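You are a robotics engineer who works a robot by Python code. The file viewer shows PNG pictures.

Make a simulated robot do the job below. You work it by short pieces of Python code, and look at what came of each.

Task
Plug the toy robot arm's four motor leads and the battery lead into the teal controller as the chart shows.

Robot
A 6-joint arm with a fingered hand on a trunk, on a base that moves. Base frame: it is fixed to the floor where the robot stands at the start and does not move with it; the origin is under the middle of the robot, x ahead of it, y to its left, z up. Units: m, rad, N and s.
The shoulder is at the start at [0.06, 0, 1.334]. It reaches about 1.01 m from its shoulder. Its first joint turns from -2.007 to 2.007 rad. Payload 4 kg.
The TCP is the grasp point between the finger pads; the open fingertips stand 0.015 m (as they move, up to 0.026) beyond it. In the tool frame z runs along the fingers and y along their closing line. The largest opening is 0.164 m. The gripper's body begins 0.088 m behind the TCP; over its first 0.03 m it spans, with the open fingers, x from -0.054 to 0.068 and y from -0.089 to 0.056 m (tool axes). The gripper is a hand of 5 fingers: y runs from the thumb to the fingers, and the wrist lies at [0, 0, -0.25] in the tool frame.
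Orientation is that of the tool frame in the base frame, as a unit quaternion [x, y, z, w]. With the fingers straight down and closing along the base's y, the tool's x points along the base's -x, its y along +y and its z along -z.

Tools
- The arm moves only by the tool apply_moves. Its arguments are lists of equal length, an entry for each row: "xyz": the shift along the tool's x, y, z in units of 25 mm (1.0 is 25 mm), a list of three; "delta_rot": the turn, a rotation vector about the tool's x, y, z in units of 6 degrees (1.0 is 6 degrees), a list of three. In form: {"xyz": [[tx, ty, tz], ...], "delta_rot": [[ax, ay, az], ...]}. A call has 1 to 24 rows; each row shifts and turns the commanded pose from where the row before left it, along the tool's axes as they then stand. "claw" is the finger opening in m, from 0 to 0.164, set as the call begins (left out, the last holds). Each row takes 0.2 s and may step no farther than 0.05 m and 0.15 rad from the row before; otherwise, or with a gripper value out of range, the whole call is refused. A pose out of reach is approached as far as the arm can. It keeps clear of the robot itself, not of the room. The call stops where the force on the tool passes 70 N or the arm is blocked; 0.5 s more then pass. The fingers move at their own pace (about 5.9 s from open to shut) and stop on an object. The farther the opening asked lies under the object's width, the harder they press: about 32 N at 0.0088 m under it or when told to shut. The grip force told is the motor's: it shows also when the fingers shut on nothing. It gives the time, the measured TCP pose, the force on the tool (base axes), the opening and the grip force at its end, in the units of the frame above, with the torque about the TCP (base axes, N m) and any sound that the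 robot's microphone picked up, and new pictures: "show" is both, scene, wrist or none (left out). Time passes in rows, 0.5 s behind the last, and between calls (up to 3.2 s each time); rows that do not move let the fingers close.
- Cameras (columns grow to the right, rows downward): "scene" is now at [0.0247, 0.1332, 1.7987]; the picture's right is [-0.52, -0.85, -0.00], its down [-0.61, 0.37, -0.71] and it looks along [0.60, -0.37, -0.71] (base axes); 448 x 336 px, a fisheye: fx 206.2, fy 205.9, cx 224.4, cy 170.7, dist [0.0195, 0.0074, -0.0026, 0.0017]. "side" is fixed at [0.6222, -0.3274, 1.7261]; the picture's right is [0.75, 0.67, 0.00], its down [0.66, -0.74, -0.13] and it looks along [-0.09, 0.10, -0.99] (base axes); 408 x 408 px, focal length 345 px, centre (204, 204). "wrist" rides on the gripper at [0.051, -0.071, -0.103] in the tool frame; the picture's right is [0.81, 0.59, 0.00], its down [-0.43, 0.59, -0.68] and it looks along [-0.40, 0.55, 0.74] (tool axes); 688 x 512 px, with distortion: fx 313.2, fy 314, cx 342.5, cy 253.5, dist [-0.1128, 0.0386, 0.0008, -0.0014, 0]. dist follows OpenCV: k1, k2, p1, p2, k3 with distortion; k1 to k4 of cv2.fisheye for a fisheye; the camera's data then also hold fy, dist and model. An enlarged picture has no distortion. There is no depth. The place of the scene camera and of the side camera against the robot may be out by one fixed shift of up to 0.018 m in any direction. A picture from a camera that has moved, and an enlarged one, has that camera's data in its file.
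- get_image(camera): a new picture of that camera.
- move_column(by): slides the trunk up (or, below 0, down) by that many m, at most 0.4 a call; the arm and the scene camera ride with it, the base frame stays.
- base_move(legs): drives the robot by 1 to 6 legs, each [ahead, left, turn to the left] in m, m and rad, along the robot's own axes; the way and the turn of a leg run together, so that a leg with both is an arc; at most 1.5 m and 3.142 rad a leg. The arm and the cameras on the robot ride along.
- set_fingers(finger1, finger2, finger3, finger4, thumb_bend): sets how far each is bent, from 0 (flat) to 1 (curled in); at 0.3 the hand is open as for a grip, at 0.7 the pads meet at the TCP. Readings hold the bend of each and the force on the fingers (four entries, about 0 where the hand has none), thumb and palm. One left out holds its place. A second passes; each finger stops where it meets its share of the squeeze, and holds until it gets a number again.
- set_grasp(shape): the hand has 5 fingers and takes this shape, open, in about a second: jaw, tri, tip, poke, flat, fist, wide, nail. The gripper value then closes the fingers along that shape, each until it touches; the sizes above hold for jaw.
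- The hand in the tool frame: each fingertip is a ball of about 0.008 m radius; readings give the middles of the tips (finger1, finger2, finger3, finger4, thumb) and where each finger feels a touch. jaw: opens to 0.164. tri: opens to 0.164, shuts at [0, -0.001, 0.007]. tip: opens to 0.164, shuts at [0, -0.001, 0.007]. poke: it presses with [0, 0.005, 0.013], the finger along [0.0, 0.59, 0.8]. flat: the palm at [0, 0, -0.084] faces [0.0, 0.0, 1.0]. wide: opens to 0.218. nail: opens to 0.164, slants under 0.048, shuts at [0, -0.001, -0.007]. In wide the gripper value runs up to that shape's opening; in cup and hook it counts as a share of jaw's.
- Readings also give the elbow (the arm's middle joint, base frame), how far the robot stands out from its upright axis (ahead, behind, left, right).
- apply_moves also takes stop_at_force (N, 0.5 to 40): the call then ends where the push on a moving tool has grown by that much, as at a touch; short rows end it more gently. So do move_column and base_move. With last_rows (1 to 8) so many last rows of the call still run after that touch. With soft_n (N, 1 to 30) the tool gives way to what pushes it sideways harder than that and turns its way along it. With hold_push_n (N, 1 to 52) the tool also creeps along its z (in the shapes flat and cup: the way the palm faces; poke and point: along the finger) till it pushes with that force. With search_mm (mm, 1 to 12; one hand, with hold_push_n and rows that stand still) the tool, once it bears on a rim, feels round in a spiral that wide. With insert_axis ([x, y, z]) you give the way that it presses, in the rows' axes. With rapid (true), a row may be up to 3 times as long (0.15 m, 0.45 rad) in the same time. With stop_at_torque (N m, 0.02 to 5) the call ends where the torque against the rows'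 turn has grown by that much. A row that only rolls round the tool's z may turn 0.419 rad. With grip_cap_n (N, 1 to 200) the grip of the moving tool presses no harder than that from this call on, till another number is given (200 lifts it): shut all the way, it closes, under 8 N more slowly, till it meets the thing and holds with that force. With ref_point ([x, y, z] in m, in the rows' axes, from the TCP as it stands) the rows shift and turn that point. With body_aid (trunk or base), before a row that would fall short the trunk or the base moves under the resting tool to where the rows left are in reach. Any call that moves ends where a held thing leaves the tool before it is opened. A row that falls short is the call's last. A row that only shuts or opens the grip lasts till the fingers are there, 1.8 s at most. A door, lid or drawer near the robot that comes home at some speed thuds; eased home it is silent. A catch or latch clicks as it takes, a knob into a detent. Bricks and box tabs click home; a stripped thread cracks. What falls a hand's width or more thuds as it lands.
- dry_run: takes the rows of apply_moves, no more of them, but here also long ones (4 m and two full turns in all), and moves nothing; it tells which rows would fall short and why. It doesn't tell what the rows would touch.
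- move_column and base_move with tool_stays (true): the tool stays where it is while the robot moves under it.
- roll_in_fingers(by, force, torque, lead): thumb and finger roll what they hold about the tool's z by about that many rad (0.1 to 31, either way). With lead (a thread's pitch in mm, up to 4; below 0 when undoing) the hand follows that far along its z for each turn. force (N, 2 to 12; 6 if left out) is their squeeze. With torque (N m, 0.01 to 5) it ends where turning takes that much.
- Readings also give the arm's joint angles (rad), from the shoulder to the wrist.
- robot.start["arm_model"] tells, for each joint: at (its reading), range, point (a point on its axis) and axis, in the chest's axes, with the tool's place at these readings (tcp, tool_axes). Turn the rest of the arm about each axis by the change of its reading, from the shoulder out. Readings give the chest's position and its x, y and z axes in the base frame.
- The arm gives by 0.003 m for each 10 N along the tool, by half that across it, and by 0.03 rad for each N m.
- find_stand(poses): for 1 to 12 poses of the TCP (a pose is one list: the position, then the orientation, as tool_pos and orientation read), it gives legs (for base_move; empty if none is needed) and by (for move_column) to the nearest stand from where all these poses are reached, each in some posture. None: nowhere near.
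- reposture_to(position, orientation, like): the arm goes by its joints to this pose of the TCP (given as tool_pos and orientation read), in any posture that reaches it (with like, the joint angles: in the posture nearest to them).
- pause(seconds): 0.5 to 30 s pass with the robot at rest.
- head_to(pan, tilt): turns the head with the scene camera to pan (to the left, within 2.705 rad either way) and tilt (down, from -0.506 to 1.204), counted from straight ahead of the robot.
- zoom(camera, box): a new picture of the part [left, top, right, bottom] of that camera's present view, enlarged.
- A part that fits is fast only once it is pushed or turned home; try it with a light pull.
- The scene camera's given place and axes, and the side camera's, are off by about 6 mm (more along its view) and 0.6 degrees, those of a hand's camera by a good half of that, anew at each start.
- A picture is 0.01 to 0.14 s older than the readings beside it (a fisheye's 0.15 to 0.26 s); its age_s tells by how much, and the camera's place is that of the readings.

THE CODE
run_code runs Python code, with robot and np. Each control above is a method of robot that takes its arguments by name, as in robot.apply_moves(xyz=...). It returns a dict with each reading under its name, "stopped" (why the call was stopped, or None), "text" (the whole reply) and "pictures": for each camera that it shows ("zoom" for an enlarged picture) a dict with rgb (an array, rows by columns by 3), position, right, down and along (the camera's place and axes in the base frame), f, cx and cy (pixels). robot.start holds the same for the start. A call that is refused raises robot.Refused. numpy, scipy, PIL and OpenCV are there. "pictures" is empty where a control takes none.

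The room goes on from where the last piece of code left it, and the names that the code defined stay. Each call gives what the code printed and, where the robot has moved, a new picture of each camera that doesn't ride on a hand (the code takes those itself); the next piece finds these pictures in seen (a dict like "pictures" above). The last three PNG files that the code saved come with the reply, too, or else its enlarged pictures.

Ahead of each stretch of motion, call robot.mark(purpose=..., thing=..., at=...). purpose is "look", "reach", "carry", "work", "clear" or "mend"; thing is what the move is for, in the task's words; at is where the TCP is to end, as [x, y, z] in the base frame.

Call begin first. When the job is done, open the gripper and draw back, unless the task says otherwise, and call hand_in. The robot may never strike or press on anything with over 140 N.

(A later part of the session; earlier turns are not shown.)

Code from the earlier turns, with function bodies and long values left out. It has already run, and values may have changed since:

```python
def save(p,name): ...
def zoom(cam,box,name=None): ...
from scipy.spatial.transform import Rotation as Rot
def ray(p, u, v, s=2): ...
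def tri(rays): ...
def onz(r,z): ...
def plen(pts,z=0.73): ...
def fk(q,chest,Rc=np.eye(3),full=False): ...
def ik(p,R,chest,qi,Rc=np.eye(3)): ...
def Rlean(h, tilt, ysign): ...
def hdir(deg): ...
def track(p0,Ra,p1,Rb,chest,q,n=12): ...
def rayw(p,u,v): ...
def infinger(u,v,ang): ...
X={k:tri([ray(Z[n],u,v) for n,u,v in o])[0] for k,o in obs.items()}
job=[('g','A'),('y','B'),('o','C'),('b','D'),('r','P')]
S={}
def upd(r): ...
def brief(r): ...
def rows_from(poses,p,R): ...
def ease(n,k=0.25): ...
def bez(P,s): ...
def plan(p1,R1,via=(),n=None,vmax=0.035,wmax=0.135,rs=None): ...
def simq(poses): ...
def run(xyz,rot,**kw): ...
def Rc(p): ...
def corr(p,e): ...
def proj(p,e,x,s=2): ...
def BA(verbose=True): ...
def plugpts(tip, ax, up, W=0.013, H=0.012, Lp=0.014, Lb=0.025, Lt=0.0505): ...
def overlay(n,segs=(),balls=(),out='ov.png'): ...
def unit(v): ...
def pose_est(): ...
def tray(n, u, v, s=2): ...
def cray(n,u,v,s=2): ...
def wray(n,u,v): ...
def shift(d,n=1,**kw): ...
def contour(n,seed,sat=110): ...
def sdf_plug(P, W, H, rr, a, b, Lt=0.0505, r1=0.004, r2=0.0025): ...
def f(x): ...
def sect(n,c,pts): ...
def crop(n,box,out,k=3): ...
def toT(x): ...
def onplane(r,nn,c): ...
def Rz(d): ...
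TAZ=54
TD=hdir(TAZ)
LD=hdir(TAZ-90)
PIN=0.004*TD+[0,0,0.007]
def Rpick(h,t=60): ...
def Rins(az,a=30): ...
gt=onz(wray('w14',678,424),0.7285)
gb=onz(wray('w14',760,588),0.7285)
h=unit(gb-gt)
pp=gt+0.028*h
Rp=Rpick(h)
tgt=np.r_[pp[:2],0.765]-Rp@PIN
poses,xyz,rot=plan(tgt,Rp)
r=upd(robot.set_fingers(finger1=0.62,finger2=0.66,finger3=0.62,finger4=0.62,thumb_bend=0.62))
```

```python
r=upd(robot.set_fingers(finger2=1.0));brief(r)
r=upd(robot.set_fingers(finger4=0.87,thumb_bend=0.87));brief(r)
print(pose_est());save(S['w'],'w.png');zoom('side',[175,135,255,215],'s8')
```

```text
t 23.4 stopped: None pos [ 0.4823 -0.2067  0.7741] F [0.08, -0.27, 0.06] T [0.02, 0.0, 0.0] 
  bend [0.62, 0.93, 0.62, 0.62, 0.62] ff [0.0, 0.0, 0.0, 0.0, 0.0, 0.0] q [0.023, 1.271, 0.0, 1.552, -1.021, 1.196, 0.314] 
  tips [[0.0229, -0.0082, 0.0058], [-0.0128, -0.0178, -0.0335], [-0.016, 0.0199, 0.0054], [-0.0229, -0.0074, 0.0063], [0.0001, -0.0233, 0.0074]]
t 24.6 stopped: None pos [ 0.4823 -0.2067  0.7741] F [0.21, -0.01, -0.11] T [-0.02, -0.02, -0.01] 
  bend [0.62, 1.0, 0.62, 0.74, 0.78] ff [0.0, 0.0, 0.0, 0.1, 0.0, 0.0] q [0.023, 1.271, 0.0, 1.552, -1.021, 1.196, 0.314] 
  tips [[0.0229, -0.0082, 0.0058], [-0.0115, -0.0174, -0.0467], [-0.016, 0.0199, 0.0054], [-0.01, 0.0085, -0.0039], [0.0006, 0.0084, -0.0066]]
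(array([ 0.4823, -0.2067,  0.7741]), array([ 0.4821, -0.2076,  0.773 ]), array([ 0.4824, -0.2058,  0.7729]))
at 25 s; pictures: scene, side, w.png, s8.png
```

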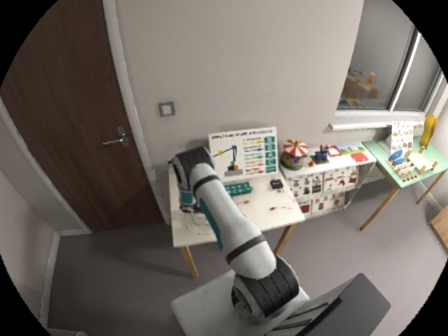

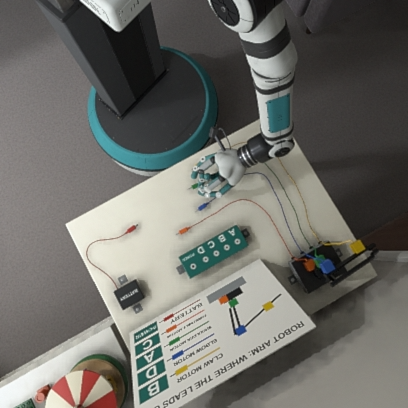

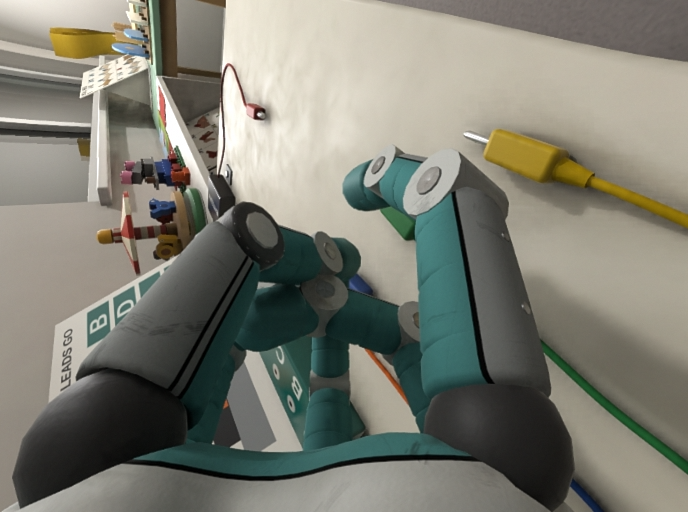

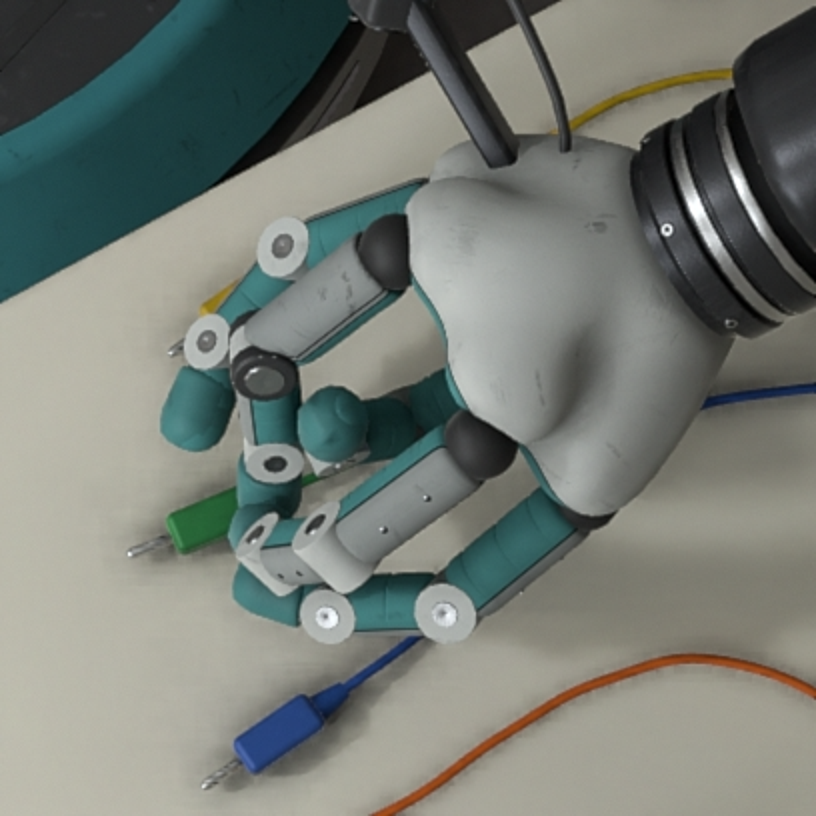

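```python
r=upd(robot.set_fingers(finger1=0.64,finger3=0.64));brief(r)
r=upd(robot.pause(seconds=1.5));brief(r)
print(pose_est());save(S['w'],'w.png');zoom('side',[175,135,255,215],'s8')
def tipsw():
    for t in S['r']['fingertips']:
        d=S['R']@(np.array(t)-PIN);print('   along %.1f lat %.1f up %.1f'%(d@h*1000,(np.array(t)@LD)*1000,d[2]*1000))
tipsw()
```

```text
t 25.6 stopped: None pos [ 0.4823 -0.2067  0.7741] F [-0.05, 0.17, 0.17] T [-0.03, 0.0, 0.0] 
  bend [0.64, 1.0, 0.62, 0.74, 0.81] ff [0.0, 0.0, 0.0, 0.0, 0.0, 0.1] q [0.023, 1.271, 0.0, 1.552, -1.021, 1.196, 0.314] 
  tips [[0.0184, -0.0056, 0.0058], [-0.0115, -0.0174, -0.0467], [-0.0126, 0.0184, 0.0072], [-0.0099, 0.0099, -0.0051], [0.0006, 0.0091, -0.0077]]
t 27.1 stopped: None pos [ 0.4823 -0.2067  0.7741] F [-0.14, -0.03, -0.02] T [-0.02, -0.02, 0.03] 
  bend [0.64, 1.0, 0.62, 0.74, 0.83] ff [0.1, 0.1, 0.0, 0.0, 0.0, 0.0] q [0.023, 1.271, 0.0, 1.552, -1.021, 1.196, 0.314] 
  tips [[0.0184, -0.0056, 0.0058], [-0.0115, -0.0174, -0.0467], [-0.0126, 0.0184, 0.0072], [-0.0099, 0.0113, -0.005], [-0.0002, 0.0105, -0.0086]]
(array([ 0.4823, -0.2067,  0.7741]), array([ 0.4821, -0.2076,  0.773 ]), array([ 0.4824, -0.2058,  0.7729]))
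   along 2.2 lat 18.2 up -1.4
   along 34.0 lat 0.9 up 48.4
   along 1.5 lat -21.0 up -3.1
   along 10.0 lat -14.7 up 6.6
   along 15.7 lat -6.3 up 4.0
at 27 s; pictures: scene, side, w.png, s8.png
```

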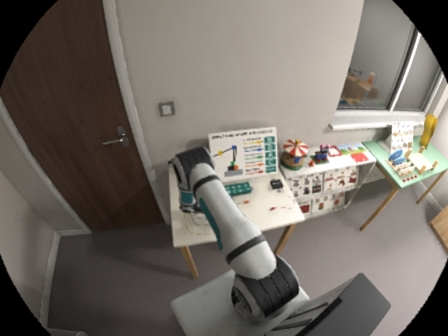

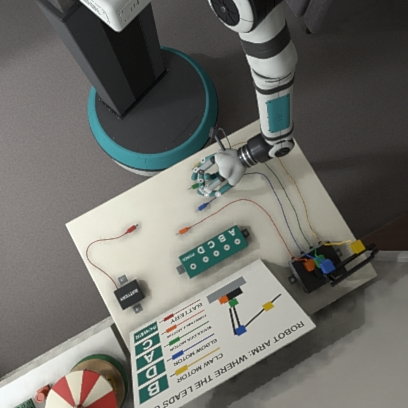

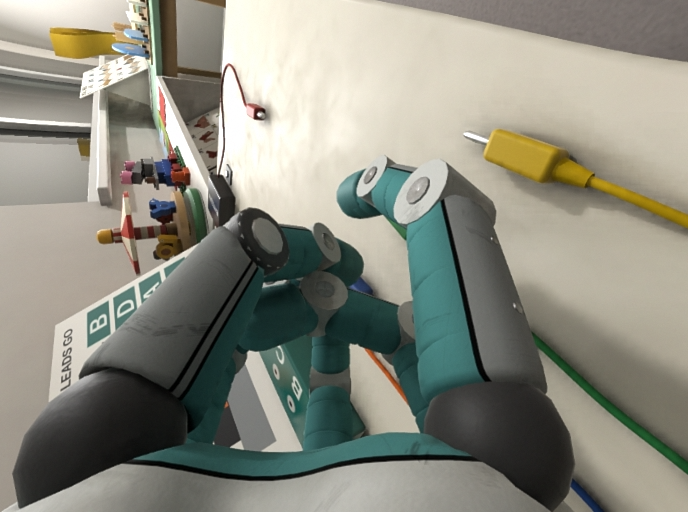

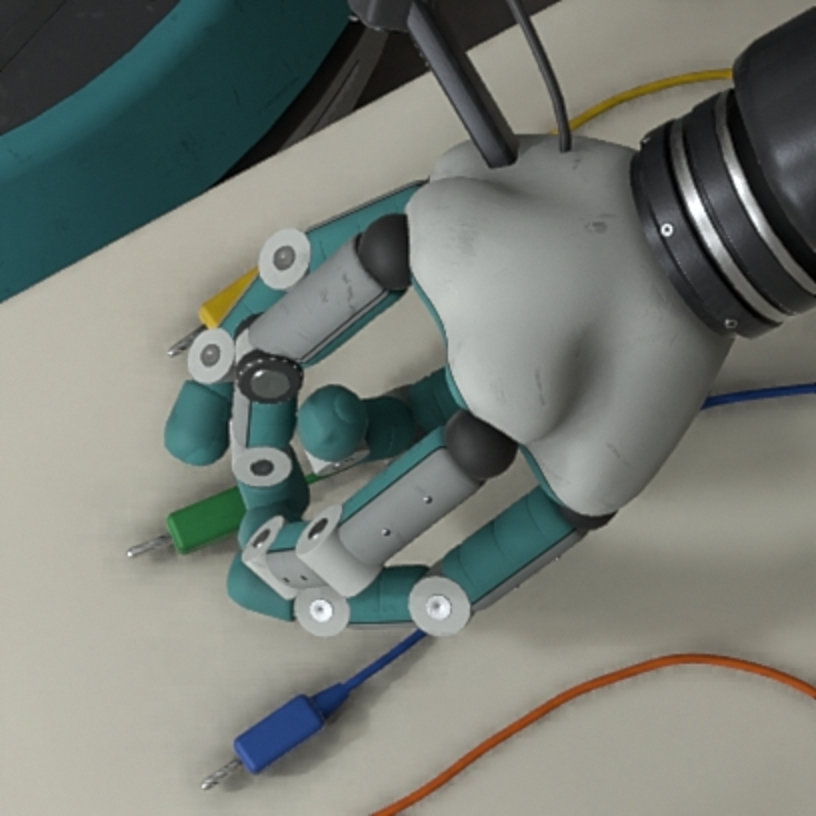

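```python
r=upd(robot.set_fingers(finger4=0.62,thumb_bend=0.89));brief(r)
if r['bend'][4]>0.85:
    r=upd(robot.set_fingers(finger4=0.81,finger3=0.64));brief(r)
print(pose_est());save(S['w'],'w.png');zoom('side',[175,135,255,215],'s8');tipsw()
```

```text
t 28.4 stopped: None pos [ 0.4823 -0.2067  0.7741] F [0.07, -0.2, -0.11] T [-0.01, 0.02, 0.01] 
  bend [0.64, 1.0, 0.64, 0.62, 0.88] ff [0.1, 0.1, 0.0, 0.0, 0.0, 0.0] q [0.023, 1.271, 0.0, 1.552, -1.021, 1.196, 0.314] 
  tips [[0.0184, -0.0056, 0.0058], [-0.0122, -0.0169, -0.0477], [-0.0118, 0.0165, 0.0061], [-0.0231, -0.0072, 0.0054], [-0.0004, 0.0157, -0.0164]]
t 29.4 stopped: None pos [ 0.4823 -0.2067  0.7741] F [-0.09, 0.03, 0.28] T [0.0, -0.04, 0.01] 
  bend [0.64, 1.0, 0.64, 0.76, 0.88] ff [0.0, 0.2, 0.0, 0.0, 0.0, 0.1] q [0.023, 1.271, 0.0, 1.552, -1.021, 1.196, 0.314] 
  tips [[0.0184, -0.0056, 0.0058], [-0.0122, -0.0169, -0.0477], [-0.0118, 0.0165, 0.0061], [0.0012, 0.0015, -0.0031], [0.0003, 0.0176, -0.0164]]
(array([ 0.4823, -0.2067,  0.7741]), array([ 0.4821, -0.2076,  0.773 ]), array([ 0.4824, -0.2058,  0.7729]))
   along 2.2 lat 18.2 up -1.4
   along 34.9 lat 0.1 up 48.9
   along 1.9 lat -19.2 up -1.6
   along 7.7 lat 0.1 up 6.9
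   along 25.4 lat -10.1 up 2.7
at 29 s; pictures: scene, side, w.png, s8.png
```

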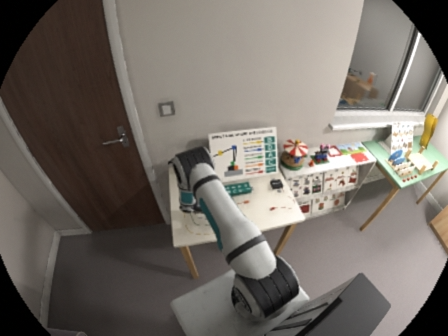

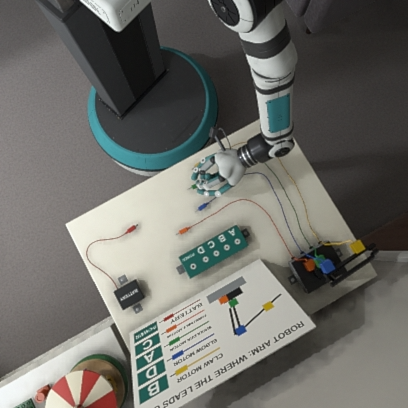

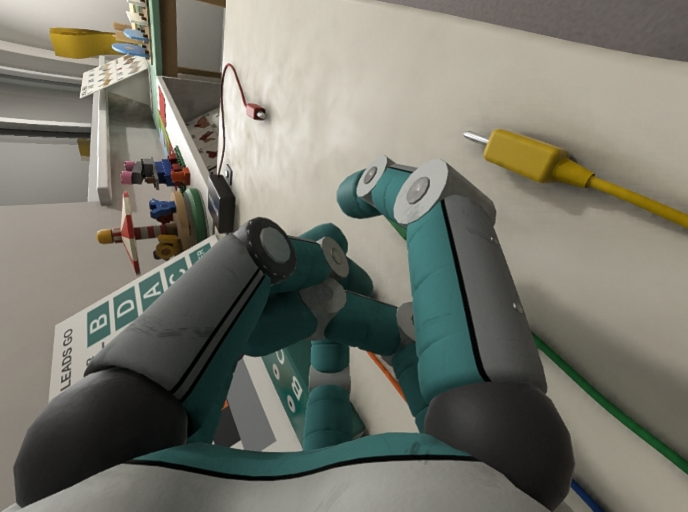

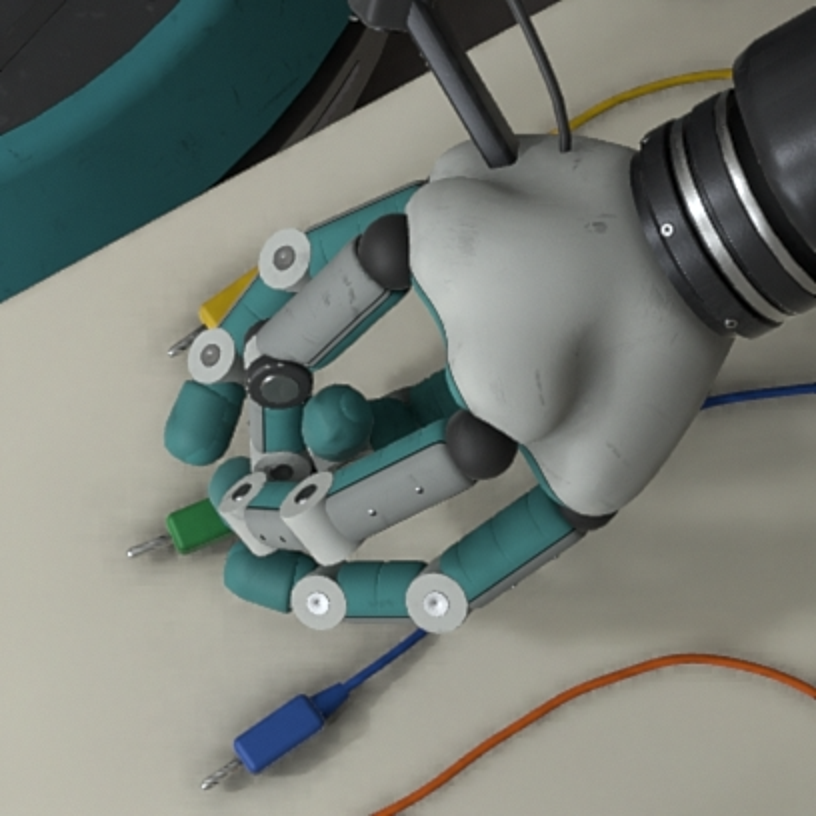

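```python
r=upd(robot.set_fingers(finger4=0.85,thumb_bend=1.0));brief(r)
r=upd(robot.pause(seconds=1.5));brief(r)
print(pose_est());save(S['w'],'w.png');zoom('side',[175,135,255,215],'s8');tipsw();zoom('wrist',[270,200,450,360],'w18')
```

```text
t 30.4 stopped: None pos [ 0.4823 -0.2067  0.7741] F [-0.03, 0.17, 0.03] T [0.01, 0.01, -0.02] 
  bend [0.64, 1.0, 0.64, 0.79, 0.89] ff [0.0, 0.0, 0.0, 0.1, 0.1, 0.0] q [0.023, 1.271, 0.0, 1.552, -1.021, 1.196, 0.314] 
  tips [[0.0184, -0.0056, 0.0058], [-0.0128, -0.0164, -0.0507], [-0.0118, 0.0165, 0.0061], [0.0046, 0.0036, -0.0078], [-0.0001, 0.0189, -0.0247]]
t 31.9 stopped: None pos [ 0.4823 -0.2067  0.7741] F [-0.05, 0.07, 0.06] T [-0.02, -0.02, 0.01] 
  bend [0.64, 1.0, 0.64, 0.8, 0.9] ff [0.0, 0.0, 0.0, 0.0, 0.0, 0.0] q [0.023, 1.271, 0.0, 1.552, -1.021, 1.196, 0.314] 
  tips [[0.0184, -0.0056, 0.0058], [-0.0132, -0.0164, -0.0529], [-0.0118, 0.0165, 0.0061], [0.0036, 0.004, -0.0087], [-0.0001, 0.0191, -0.0247]]
(array([ 0.4823, -0.2067,  0.7741]), array([ 0.4821, -0.2076,  0.773 ]), array([ 0.4824, -0.2058,  0.7729]))
   along 2.2 lat 18.2 up -1.4
   along 39.3 lat -1.0 up 51.7
   along 1.9 lat -19.2 up -1.6
   along 14.3 lat 0.6 up 6.7
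   along 33.1 lat -11.3 up 6.0
at 32 s; pictures: scene, side, w.png, s8.png, w18.png
```

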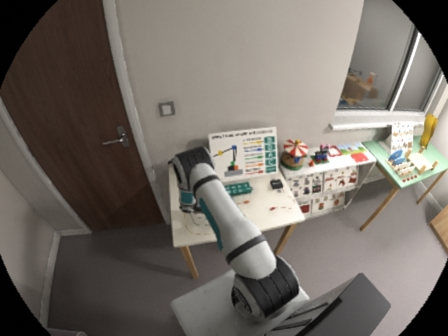

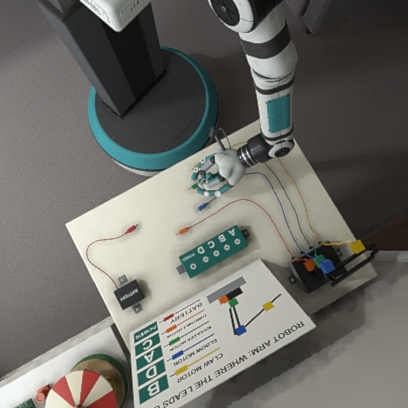

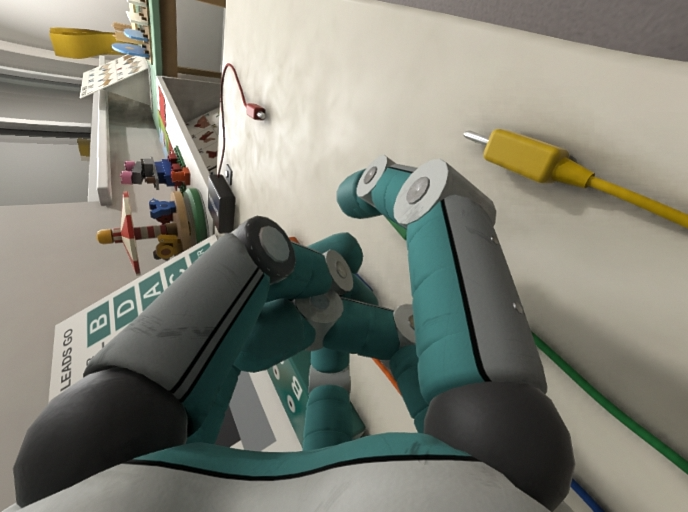

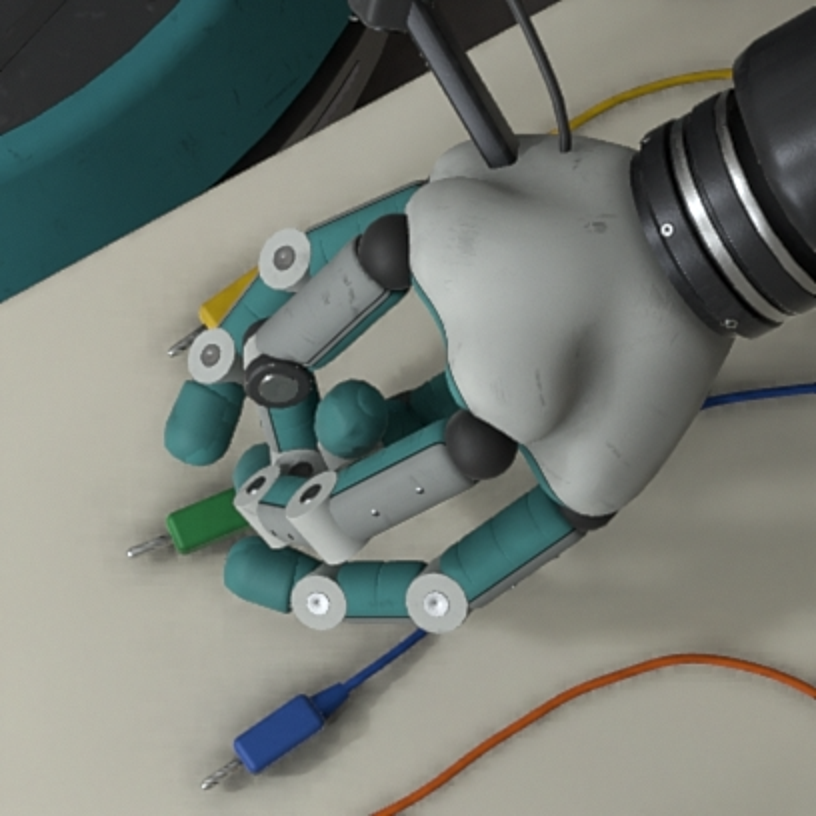

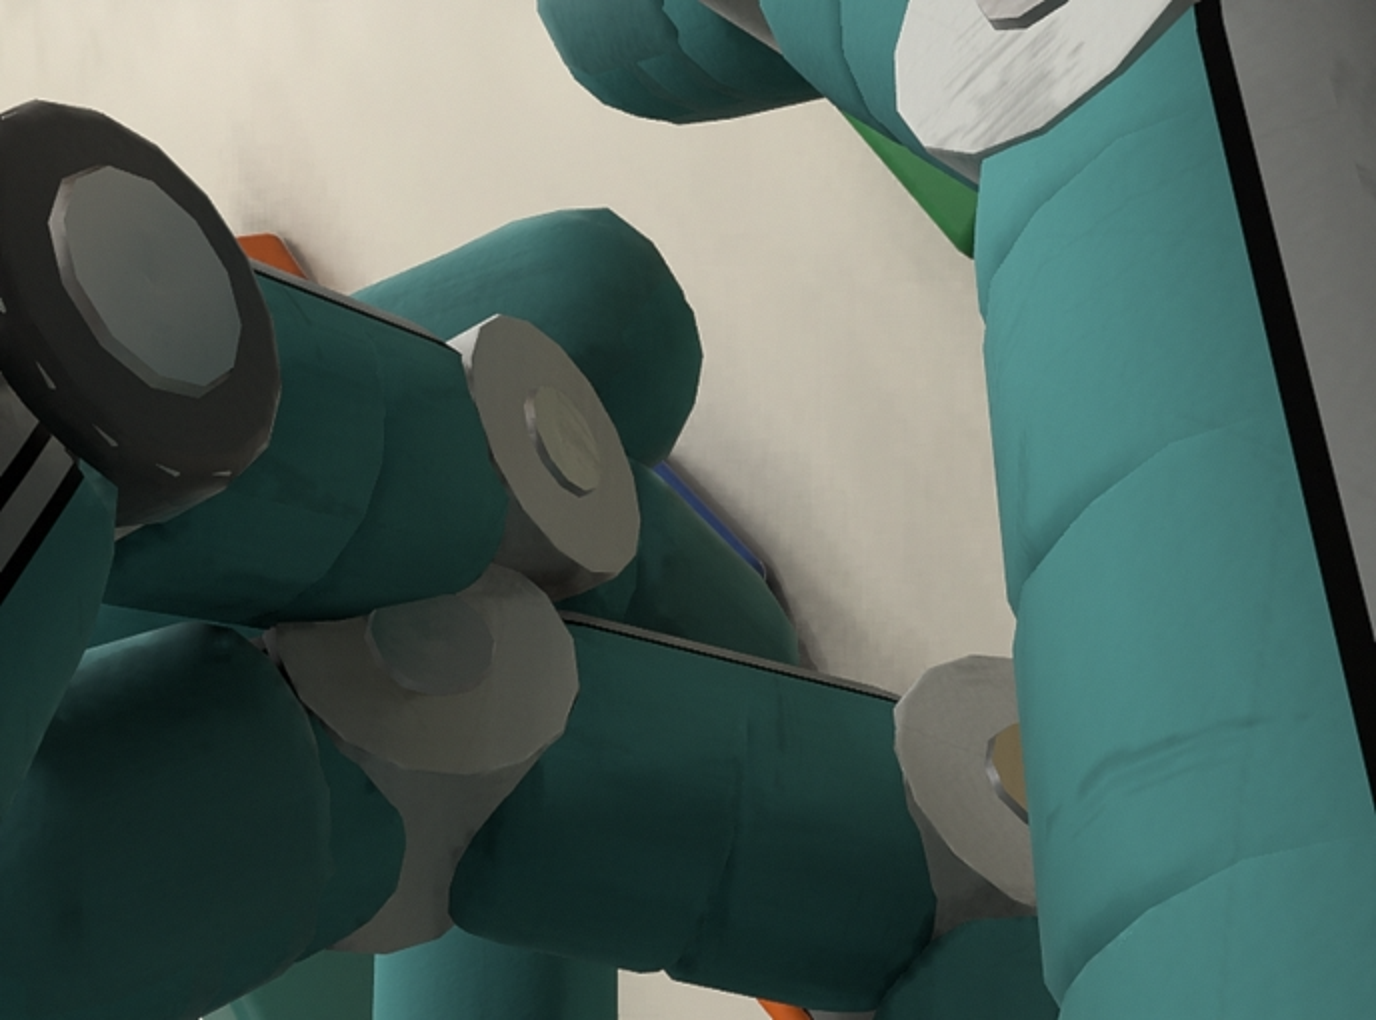

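```python
pip=onplane(tray('w18',1040,770),LD,0.009);dip=onplane(tray('w18',432,645),LD,0.009)
print('f2 pip',pip@TD,pip[2],'dip',dip@TD,dip[2])
t4=np.array(S['r']['fingertips'][3]);t5=np.array(S['r']['fingertips'][4])
for tau in [50,52,54,56,58,60,62]:
    s_,c_=np.sin(np.radians(tau)),np.cos(np.radians(tau));dep=max(8,4*s_+8.9*c_)
    up=lambda x:(-(x-PIN)@TD*s_-(x-PIN)[2]*c_)*1000+dep
    print(tau,'depth %.1f pip %.1f f4 %.1f thumb %.1f palm %.1f'%(dep,up(pip)-9,up(t4)-8,up(t5)-8,up(0.056*TD+[0,0,-0.084])))
```

```text
f2 pip 0.026508549400128936 -0.047341282564526875 dip -0.005752976680626494 -0.04736130638910383
50 depth 8.8 pip 17.5 f4 9.8 thumb 12.4 palm 27.4
52 depth 8.6 pip 15.4 f4 9.2 thumb 11.2 palm 23.7
54 depth 8.5 pip 13.2 f4 8.6 thumb 9.9 palm 19.9
56 depth 8.3 pip 11.0 f4 8.0 thumb 8.6 palm 16.1
58 depth 8.1 pip 8.8 f4 7.3 thumb 7.2 palm 12.2
60 depth 8.0 pip 6.7 f4 6.7 thumb 6.0 palm 8.5
62 depth 8.0 pip 4.6 f4 6.2 thumb 4.8 palm 4.8
at 32 s; pictures: none, as the robot has not moved
```

```python
r=upd(robot.set_fingers(finger4=0.6,thumb_bend=0.44));brief(r)
if r['bend'][4]>0.68: r=upd(robot.pause(seconds=0.7));brief(r)
if r['bend'][4]<=0.68:
    r=upd(robot.set_fingers(finger4=0.89));brief(r)
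print(pose_est());save(S['w'],'w.png');zoom('side',[175,135,255,215],'s8');tipsw()
```

```text
t 33.2 stopped: None pos [ 0.4823 -0.2067  0.7742] F [-0.3, 0.2, -0.01] T [0.01, 0.01, 0.03] 
  bend [0.64, 1.0, 0.64, 0.6, 0.56] ff [0.0, 0.0, 0.0, 0.1, 0.0, 0.0] q [0.023, 1.269, 0.0, 1.552, -1.021, 1.196, 0.314] 
  tips [[0.0184, -0.0056, 0.0058], [-0.0128, -0.0171, -0.0472], [-0.0118, 0.0165, 0.0061], [-0.0268, -0.0082, 0.0056], [-0.0002, -0.0324, 0.0017]]
t 34.4 stopped: None pos [ 0.4823 -0.2067  0.7741] F [0.24, 0.09, 0.09] T [0.0, 0.01, -0.02] 
  bend [0.64, 1.0, 0.64, 0.86, 0.44] ff [0.1, 0.0, 0.0, 0.1, 0.0, 0.1] q [0.023, 1.271, 0.0, 1.552, -1.021, 1.196, 0.314] 
  tips [[0.0184, -0.0056, 0.0058], [-0.012, -0.0168, -0.0484], [-0.0118, 0.0165, 0.0061], [0.0131, 0.0041, -0.0208], [0.0002, -0.0605, 0.0058]]
(array([ 0.4823, -0.2067,  0.7741]), array([ 0.4821, -0.2076,  0.773 ]), array([ 0.4824, -0.2058,  0.7729]))
   along 2.2 lat 18.2 up -1.4
   along 35.6 lat 0.2 up 49.1
   along 1.9 lat -19.2 up -1.6
   along 27.6 lat 8.2 up 7.9
   along -25.4 lat 35.7 up 46.3
at 34 s; pictures: scene, side, w.png, s8.png
```

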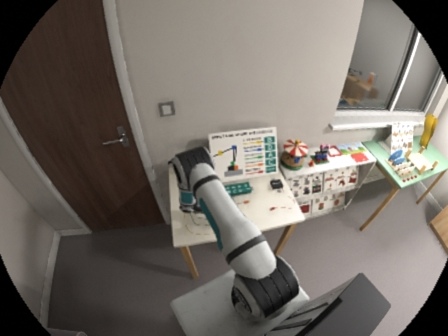

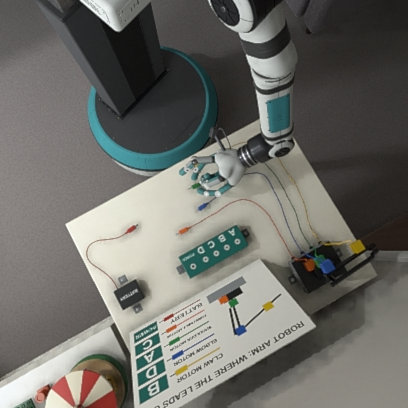

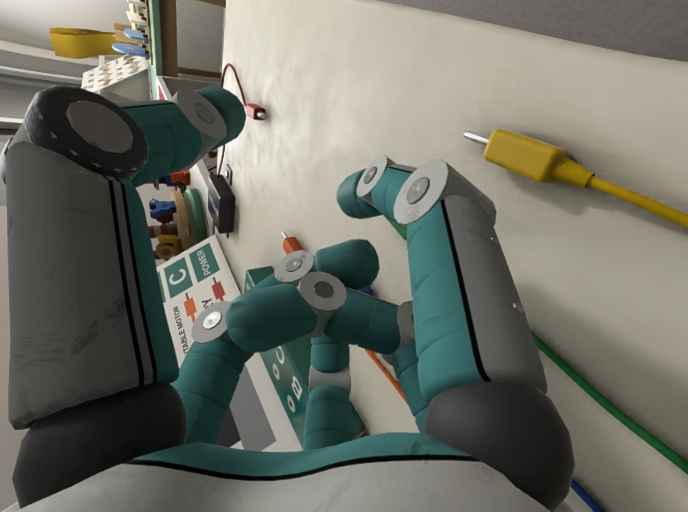

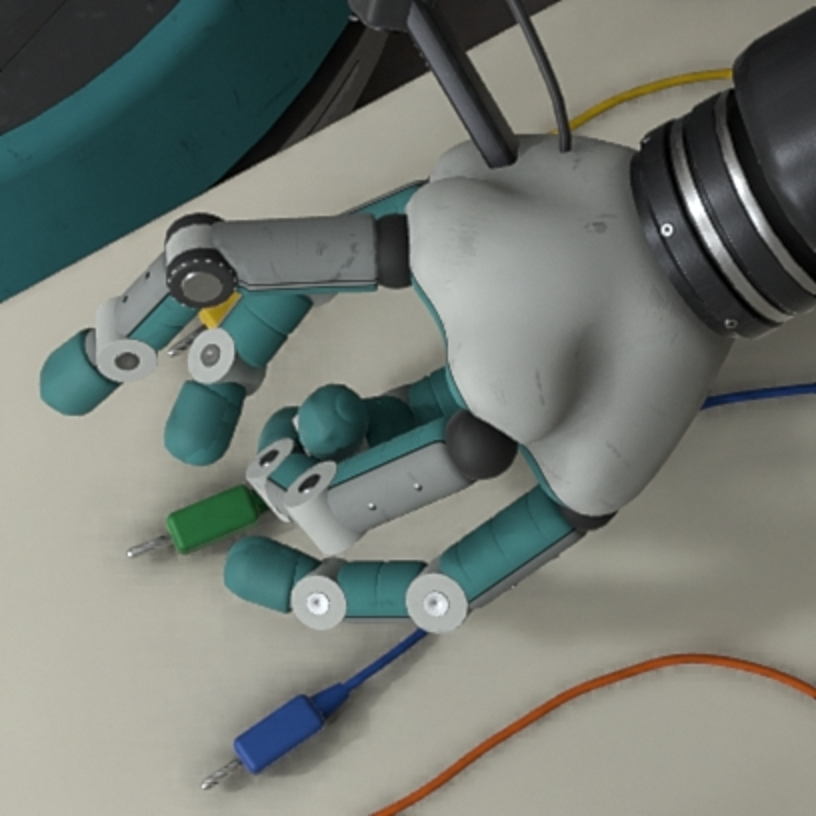

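```python
a=onz(cray('s8',128,555),0.7285);b=onz(cray('s8',252,501),0.7285);print(a,np.degrees(np.arctan2(*(b-a)[[1,0]])))
h=hdir(65.2);gt=(gt+a)/2;pp=gt+0.0285*h;Rp=Rpick(h)
tgt=np.r_[pp[:2],0.7345]-Rp@PIN
poses,xyz,rot=plan(tgt,Rp,n=6)
r=run(xyz,rot);print(tgt,pose_est());tipsw()
zoom('wrist',[260,130,400,250],'w19');save(S['w'],'w.png');zoom('side',[170,145,238,213],'s9')
```

```text
[ 0.4686 -0.2357  0.7285] 65.82308372259999
t 36.1 stopped: None pos [ 0.4834 -0.2061  0.7401] F [1.1, 0.2, 0.8] T [0.0, 0.04, 0.02] 
  bend [0.64, 1.0, 0.64, 0.87, 0.44] ff [0.0, 0.1, 0.1, 0.0, 0.0, 0.1] q [0.019, 1.358, 0.0, 1.475, -1.021, 1.19, 0.326] 
  tips [[0.0184, -0.0056, 0.0058], [-0.012, -0.0168, -0.0484], [-0.0118, 0.0165, 0.0061], [0.0132, 0.005, -0.0207], [0.0002, -0.0605, 0.0058]]
[ 0.4827 -0.206   0.7415] (array([ 0.4834, -0.2061,  0.7401]), array([ 0.4831, -0.2055,  0.7405]), array([ 0.4823, -0.2053,  0.7392]))
   along 2.2 lat 18.2 up -1.4
   along 35.6 lat 0.2 up 49.1
   along 2.0 lat -19.2 up -1.6
   along 27.9 lat 7.7 up 7.1
   along -25.4 lat 35.7 up 46.3
at 36 s; pictures: scene, side, w19.png, w.png, s9.png
```

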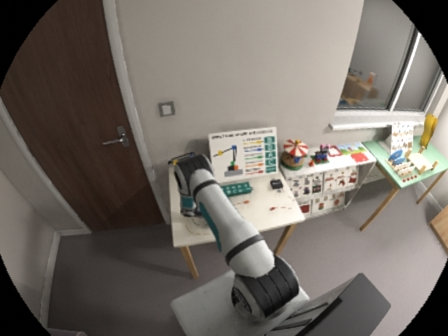

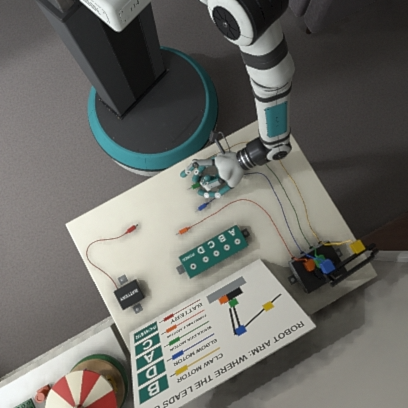

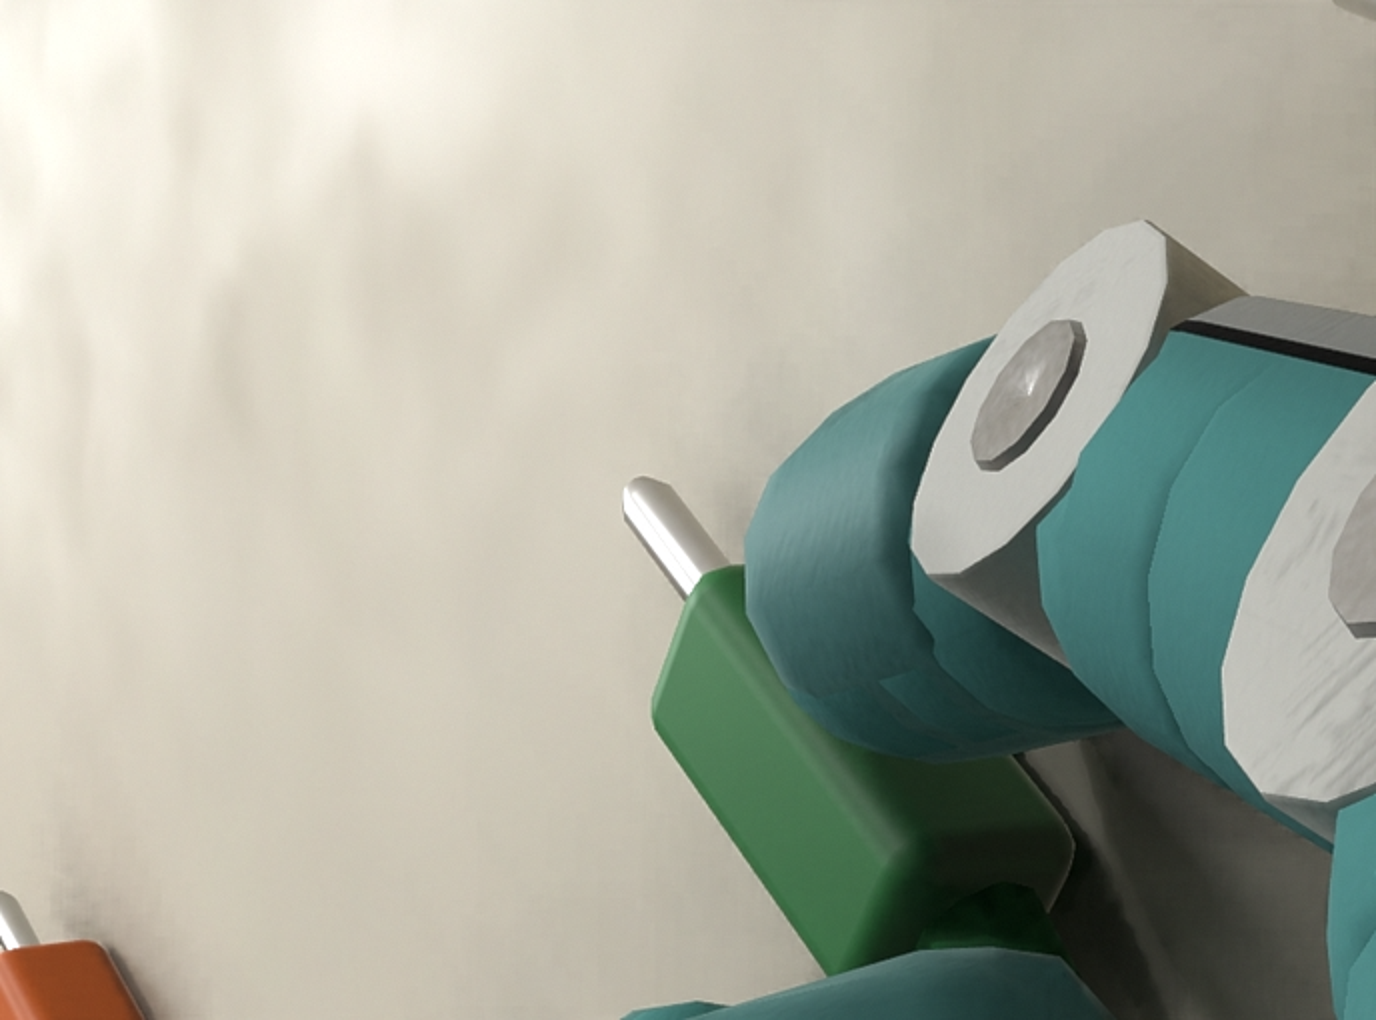

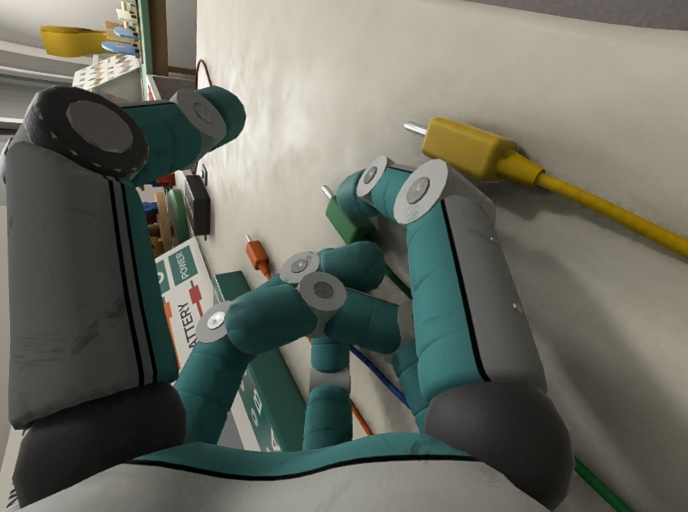

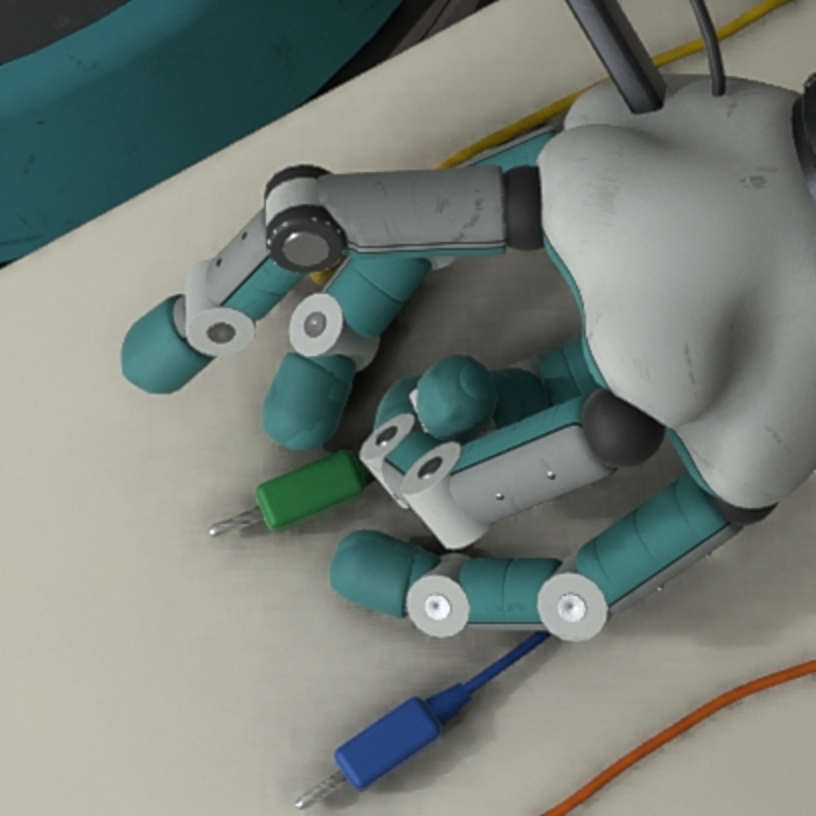

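```python
x,e=tri([wray('w19',632,482),cray('s9',210,533)]);d=x-(S['p']+S['R']@PIN);LW=S['R']@LD;print(x,e,'lat',d@LW,'along',d@h,'up',d[2])
r=shift(0.002*LW+[0,0,-0.001],1)
r=upd(robot.set_fingers(finger1=0.658,finger3=0.658));brief(r);tipsw()
r=shift([0,0,-0.006],8,stop_at_force=2.5);print(r.get('touch'));print(pose_est());tipsw()
zoom('wrist',[260,130,400,250],'w20');zoom('side',[170,145,238,213],'s10')
```

```text
[ 0.4685 -0.2358  0.7282] [np.float64(0.0), np.float64(0.0)] lat 0.0004485877135917777 along -0.02942002398247099 up -0.004721227973721875
t 36.9 stopped: None pos [ 0.4812 -0.2051  0.7402] F [0.3, -0.2, 0.0] T [-0.02, 0.03, 0.01] 
  bend [0.64, 1.0, 0.64, 0.87, 0.44] ff [0.1, 0.0, 0.1, 0.0, 0.1, 0.0] q [0.017, 1.358, 0.0, 1.48, -1.021, 1.189, 0.33] 
  tips [[0.0184, -0.0056, 0.0058], [-0.012, -0.0168, -0.0484], [-0.0118, 0.0165, 0.0061], [0.0132, 0.005, -0.0207], [0.0002, -0.0605, 0.0058]]
t 37.8 stopped: None pos [ 0.4811 -0.2051  0.7402] F [-0.35, -0.04, 0.05] T [0.03, 0.0, 0.01] 
  bend [0.65, 1.0, 0.65, 0.87, 0.44] ff [0.0, 0.0, 0.0, 0.0, 0.0, 0.1] q [0.017, 1.358, 0.0, 1.48, -1.021, 1.189, 0.33] 
  tips [[0.0169, -0.0061, 0.0057], [-0.012, -0.0168, -0.0484], [-0.0113, 0.0148, 0.0059], [0.0132, 0.005, -0.0207], [0.0002, -0.0605, 0.0058]]
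   along 1.7 lat 17.3 up -0.2
   along 35.6 lat 0.2 up 49.1
   along 1.6 lat -17.8 up -0.6
   along 27.9 lat 7.7 up 7.1
   along -25.4 lat 35.7 up 46.3
t 39.5 stopped: stopped in row 6: the force on the tool changed by as much as was asked; the commanded pose now lies on the row's line, as far along as the tool got pos [ 0.4814 -0.2046  0.737 ] F [0.1, -0.8, 2.7] T [0.1, -0.05, -0.01] 
  bend [0.65, 1.0, 0.65, 0.87, 0.44] ff [0.0, 0.0, 0.0, 0.0, 0.0, 0.0] q [0.017, 1.365, 0.0, 1.475, -1.021, 1.185, 0.332] 
  tips [[0.0169, -0.0061, 0.0057], [-0.013, -0.0177, -0.0498], [-0.0113, 0.0148, 0.0059], [0.0139, 0.0048, -0.0213], [0.0002, -0.0605, 0.0058]]
None
(array([ 0.4814, -0.2046,  0.737 ]), array([ 0.4809, -0.2043,  0.7365]), array([ 0.4814, -0.2044,  0.7364]))
   along 1.7 lat 17.3 up -0.2
   along 36.0 lat -0.1 up 51.0
   along 1.6 lat -17.8 up -0.6
   along 28.5 lat 8.4 up 7.3
   along -25.4 lat 35.7 up 46.2
at 39 s; pictures: scene, side, w20.png, s10.png
```

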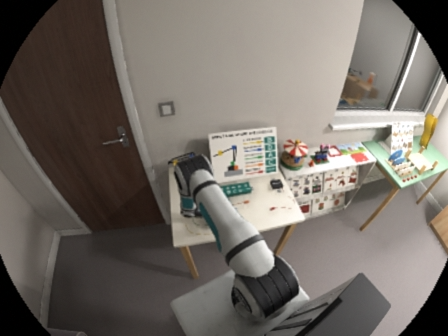

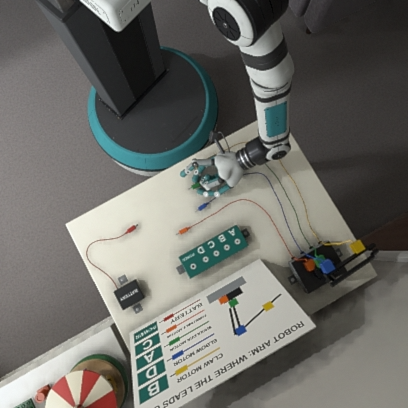

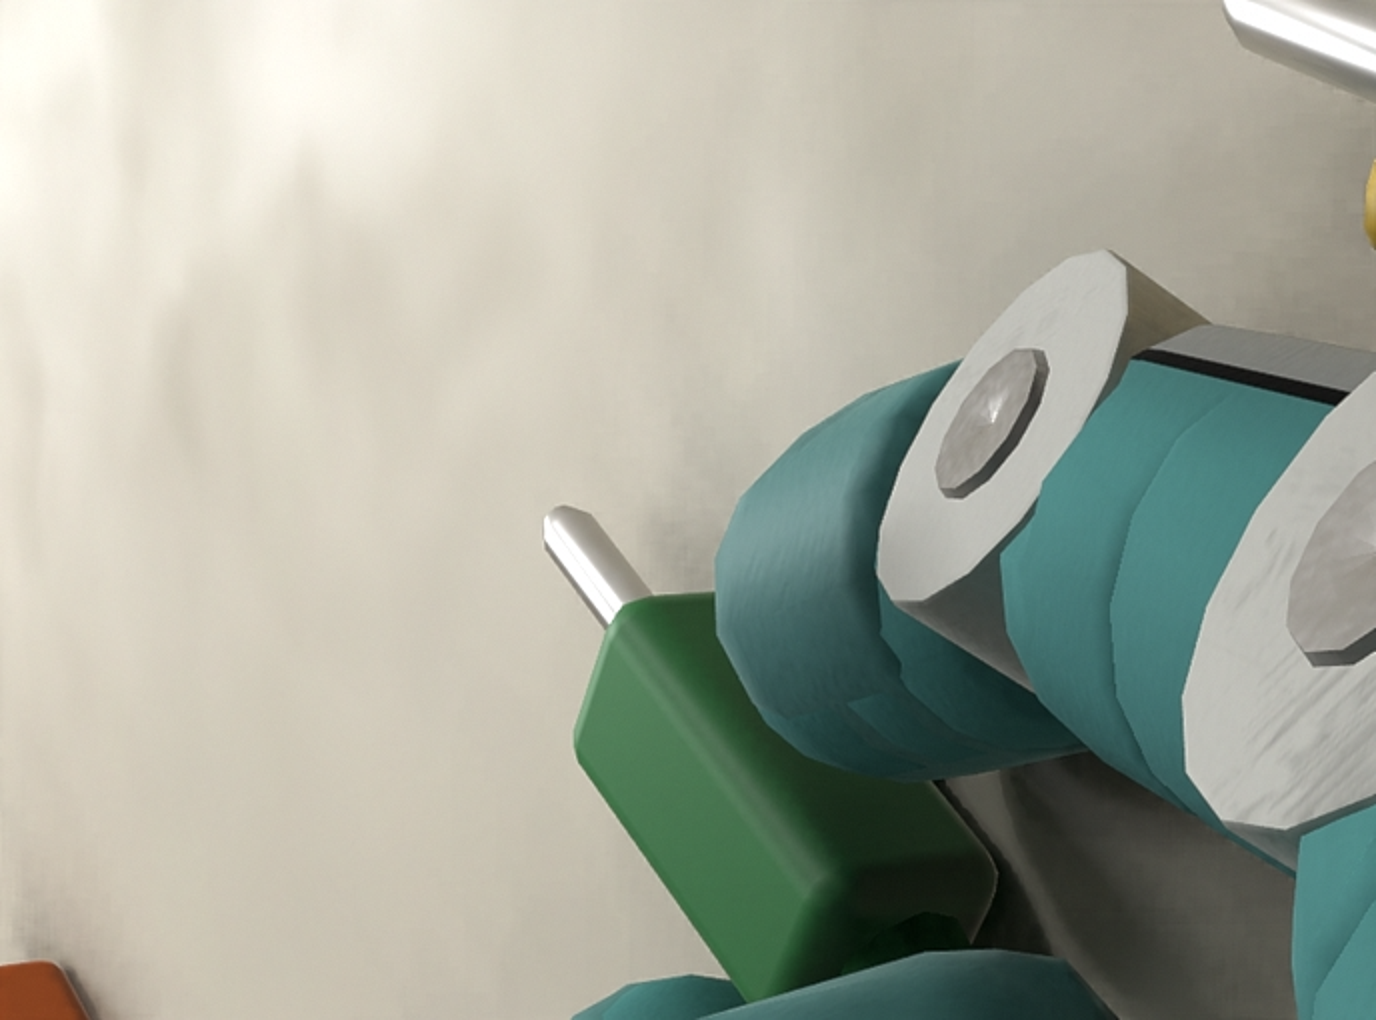

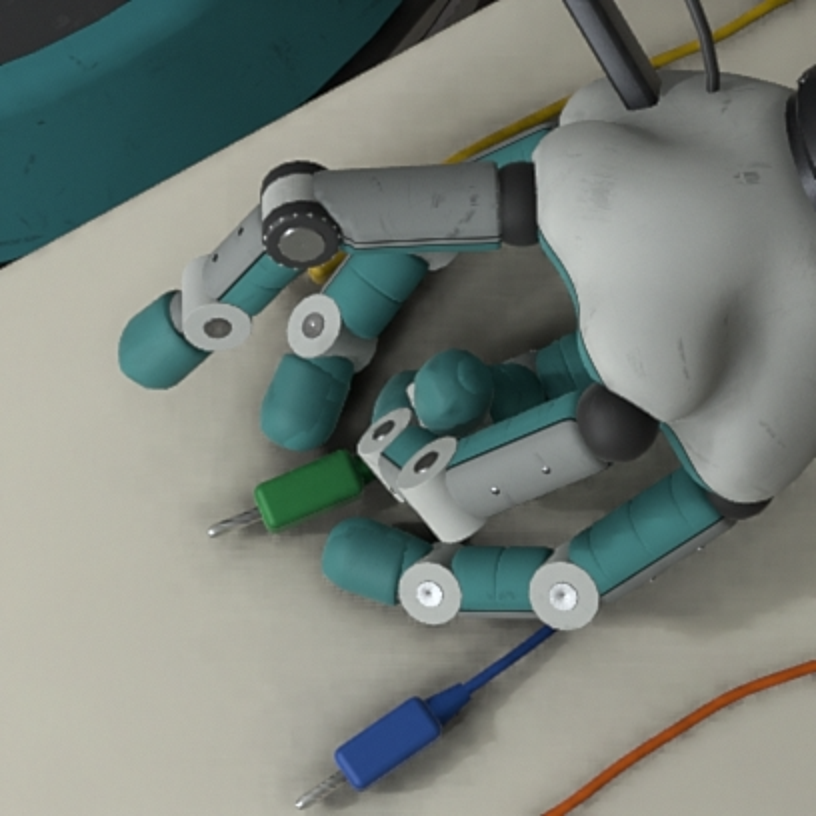

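```python
def rel(dp,drv=(0,0,0),n=2,ref=None,**kw):
    ref=PIN if ref is None else ref
    p,R=S['p'],S['R'];c=p+R@ref;poses=[]
    for s in np.arange(1,n+1)/n:
        R1=Rot.from_rotvec(np.array(drv)*s).as_matrix()@R;poses.append((c+np.array(dp)*s-R1@ref,R1))
    return run(*rows_from(poses,p,R),**kw)
drv=Rot.from_matrix(Rpick(h,58)@Rpick(h,60).T).as_rotvec()
r=rel([0,0,-0.0012],drv,3);print(r.get('touch'));tipsw();print(pose_est())
zoom('wrist',[260,130,400,250],'w21')
```

```text
t 40.5 stopped: None pos [ 0.4805 -0.2053  0.7363] F [1.1, -0.5, 5.1] T [0.0, 0.01, 0.04] 
  bend [0.65, 1.0, 0.65, 0.87, 0.44] ff [1.4, 0.0, 2.1, 0.0, 0.1, 0.1] q [0.023, 1.347, 0.0, 1.497, -1.026, 1.154, 0.335] 
  tips [[0.017, -0.0062, 0.0066], [-0.013, -0.0177, -0.0498], [-0.0116, 0.0143, 0.0068], [0.0139, 0.0048, -0.0213], [0.0002, -0.0605, 0.0058]]
[[0.0177, -0.0015, 0.0143], None, [-0.0054, 0.0155, 0.0156], None, None]
   along 0.8 lat 17.4 up -0.7
   along 34.6 lat -0.1 up 52.0
   along 0.6 lat -17.8 up -0.5
   along 28.3 lat 8.4 up 8.0
   along -26.9 lat 35.7 up 45.4
(array([ 0.4805, -0.2053,  0.7363]), array([ 0.4814, -0.2047,  0.7366]), array([ 0.4807, -0.2042,  0.7353]))
at 41 s; pictures: scene, side, w21.png
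```

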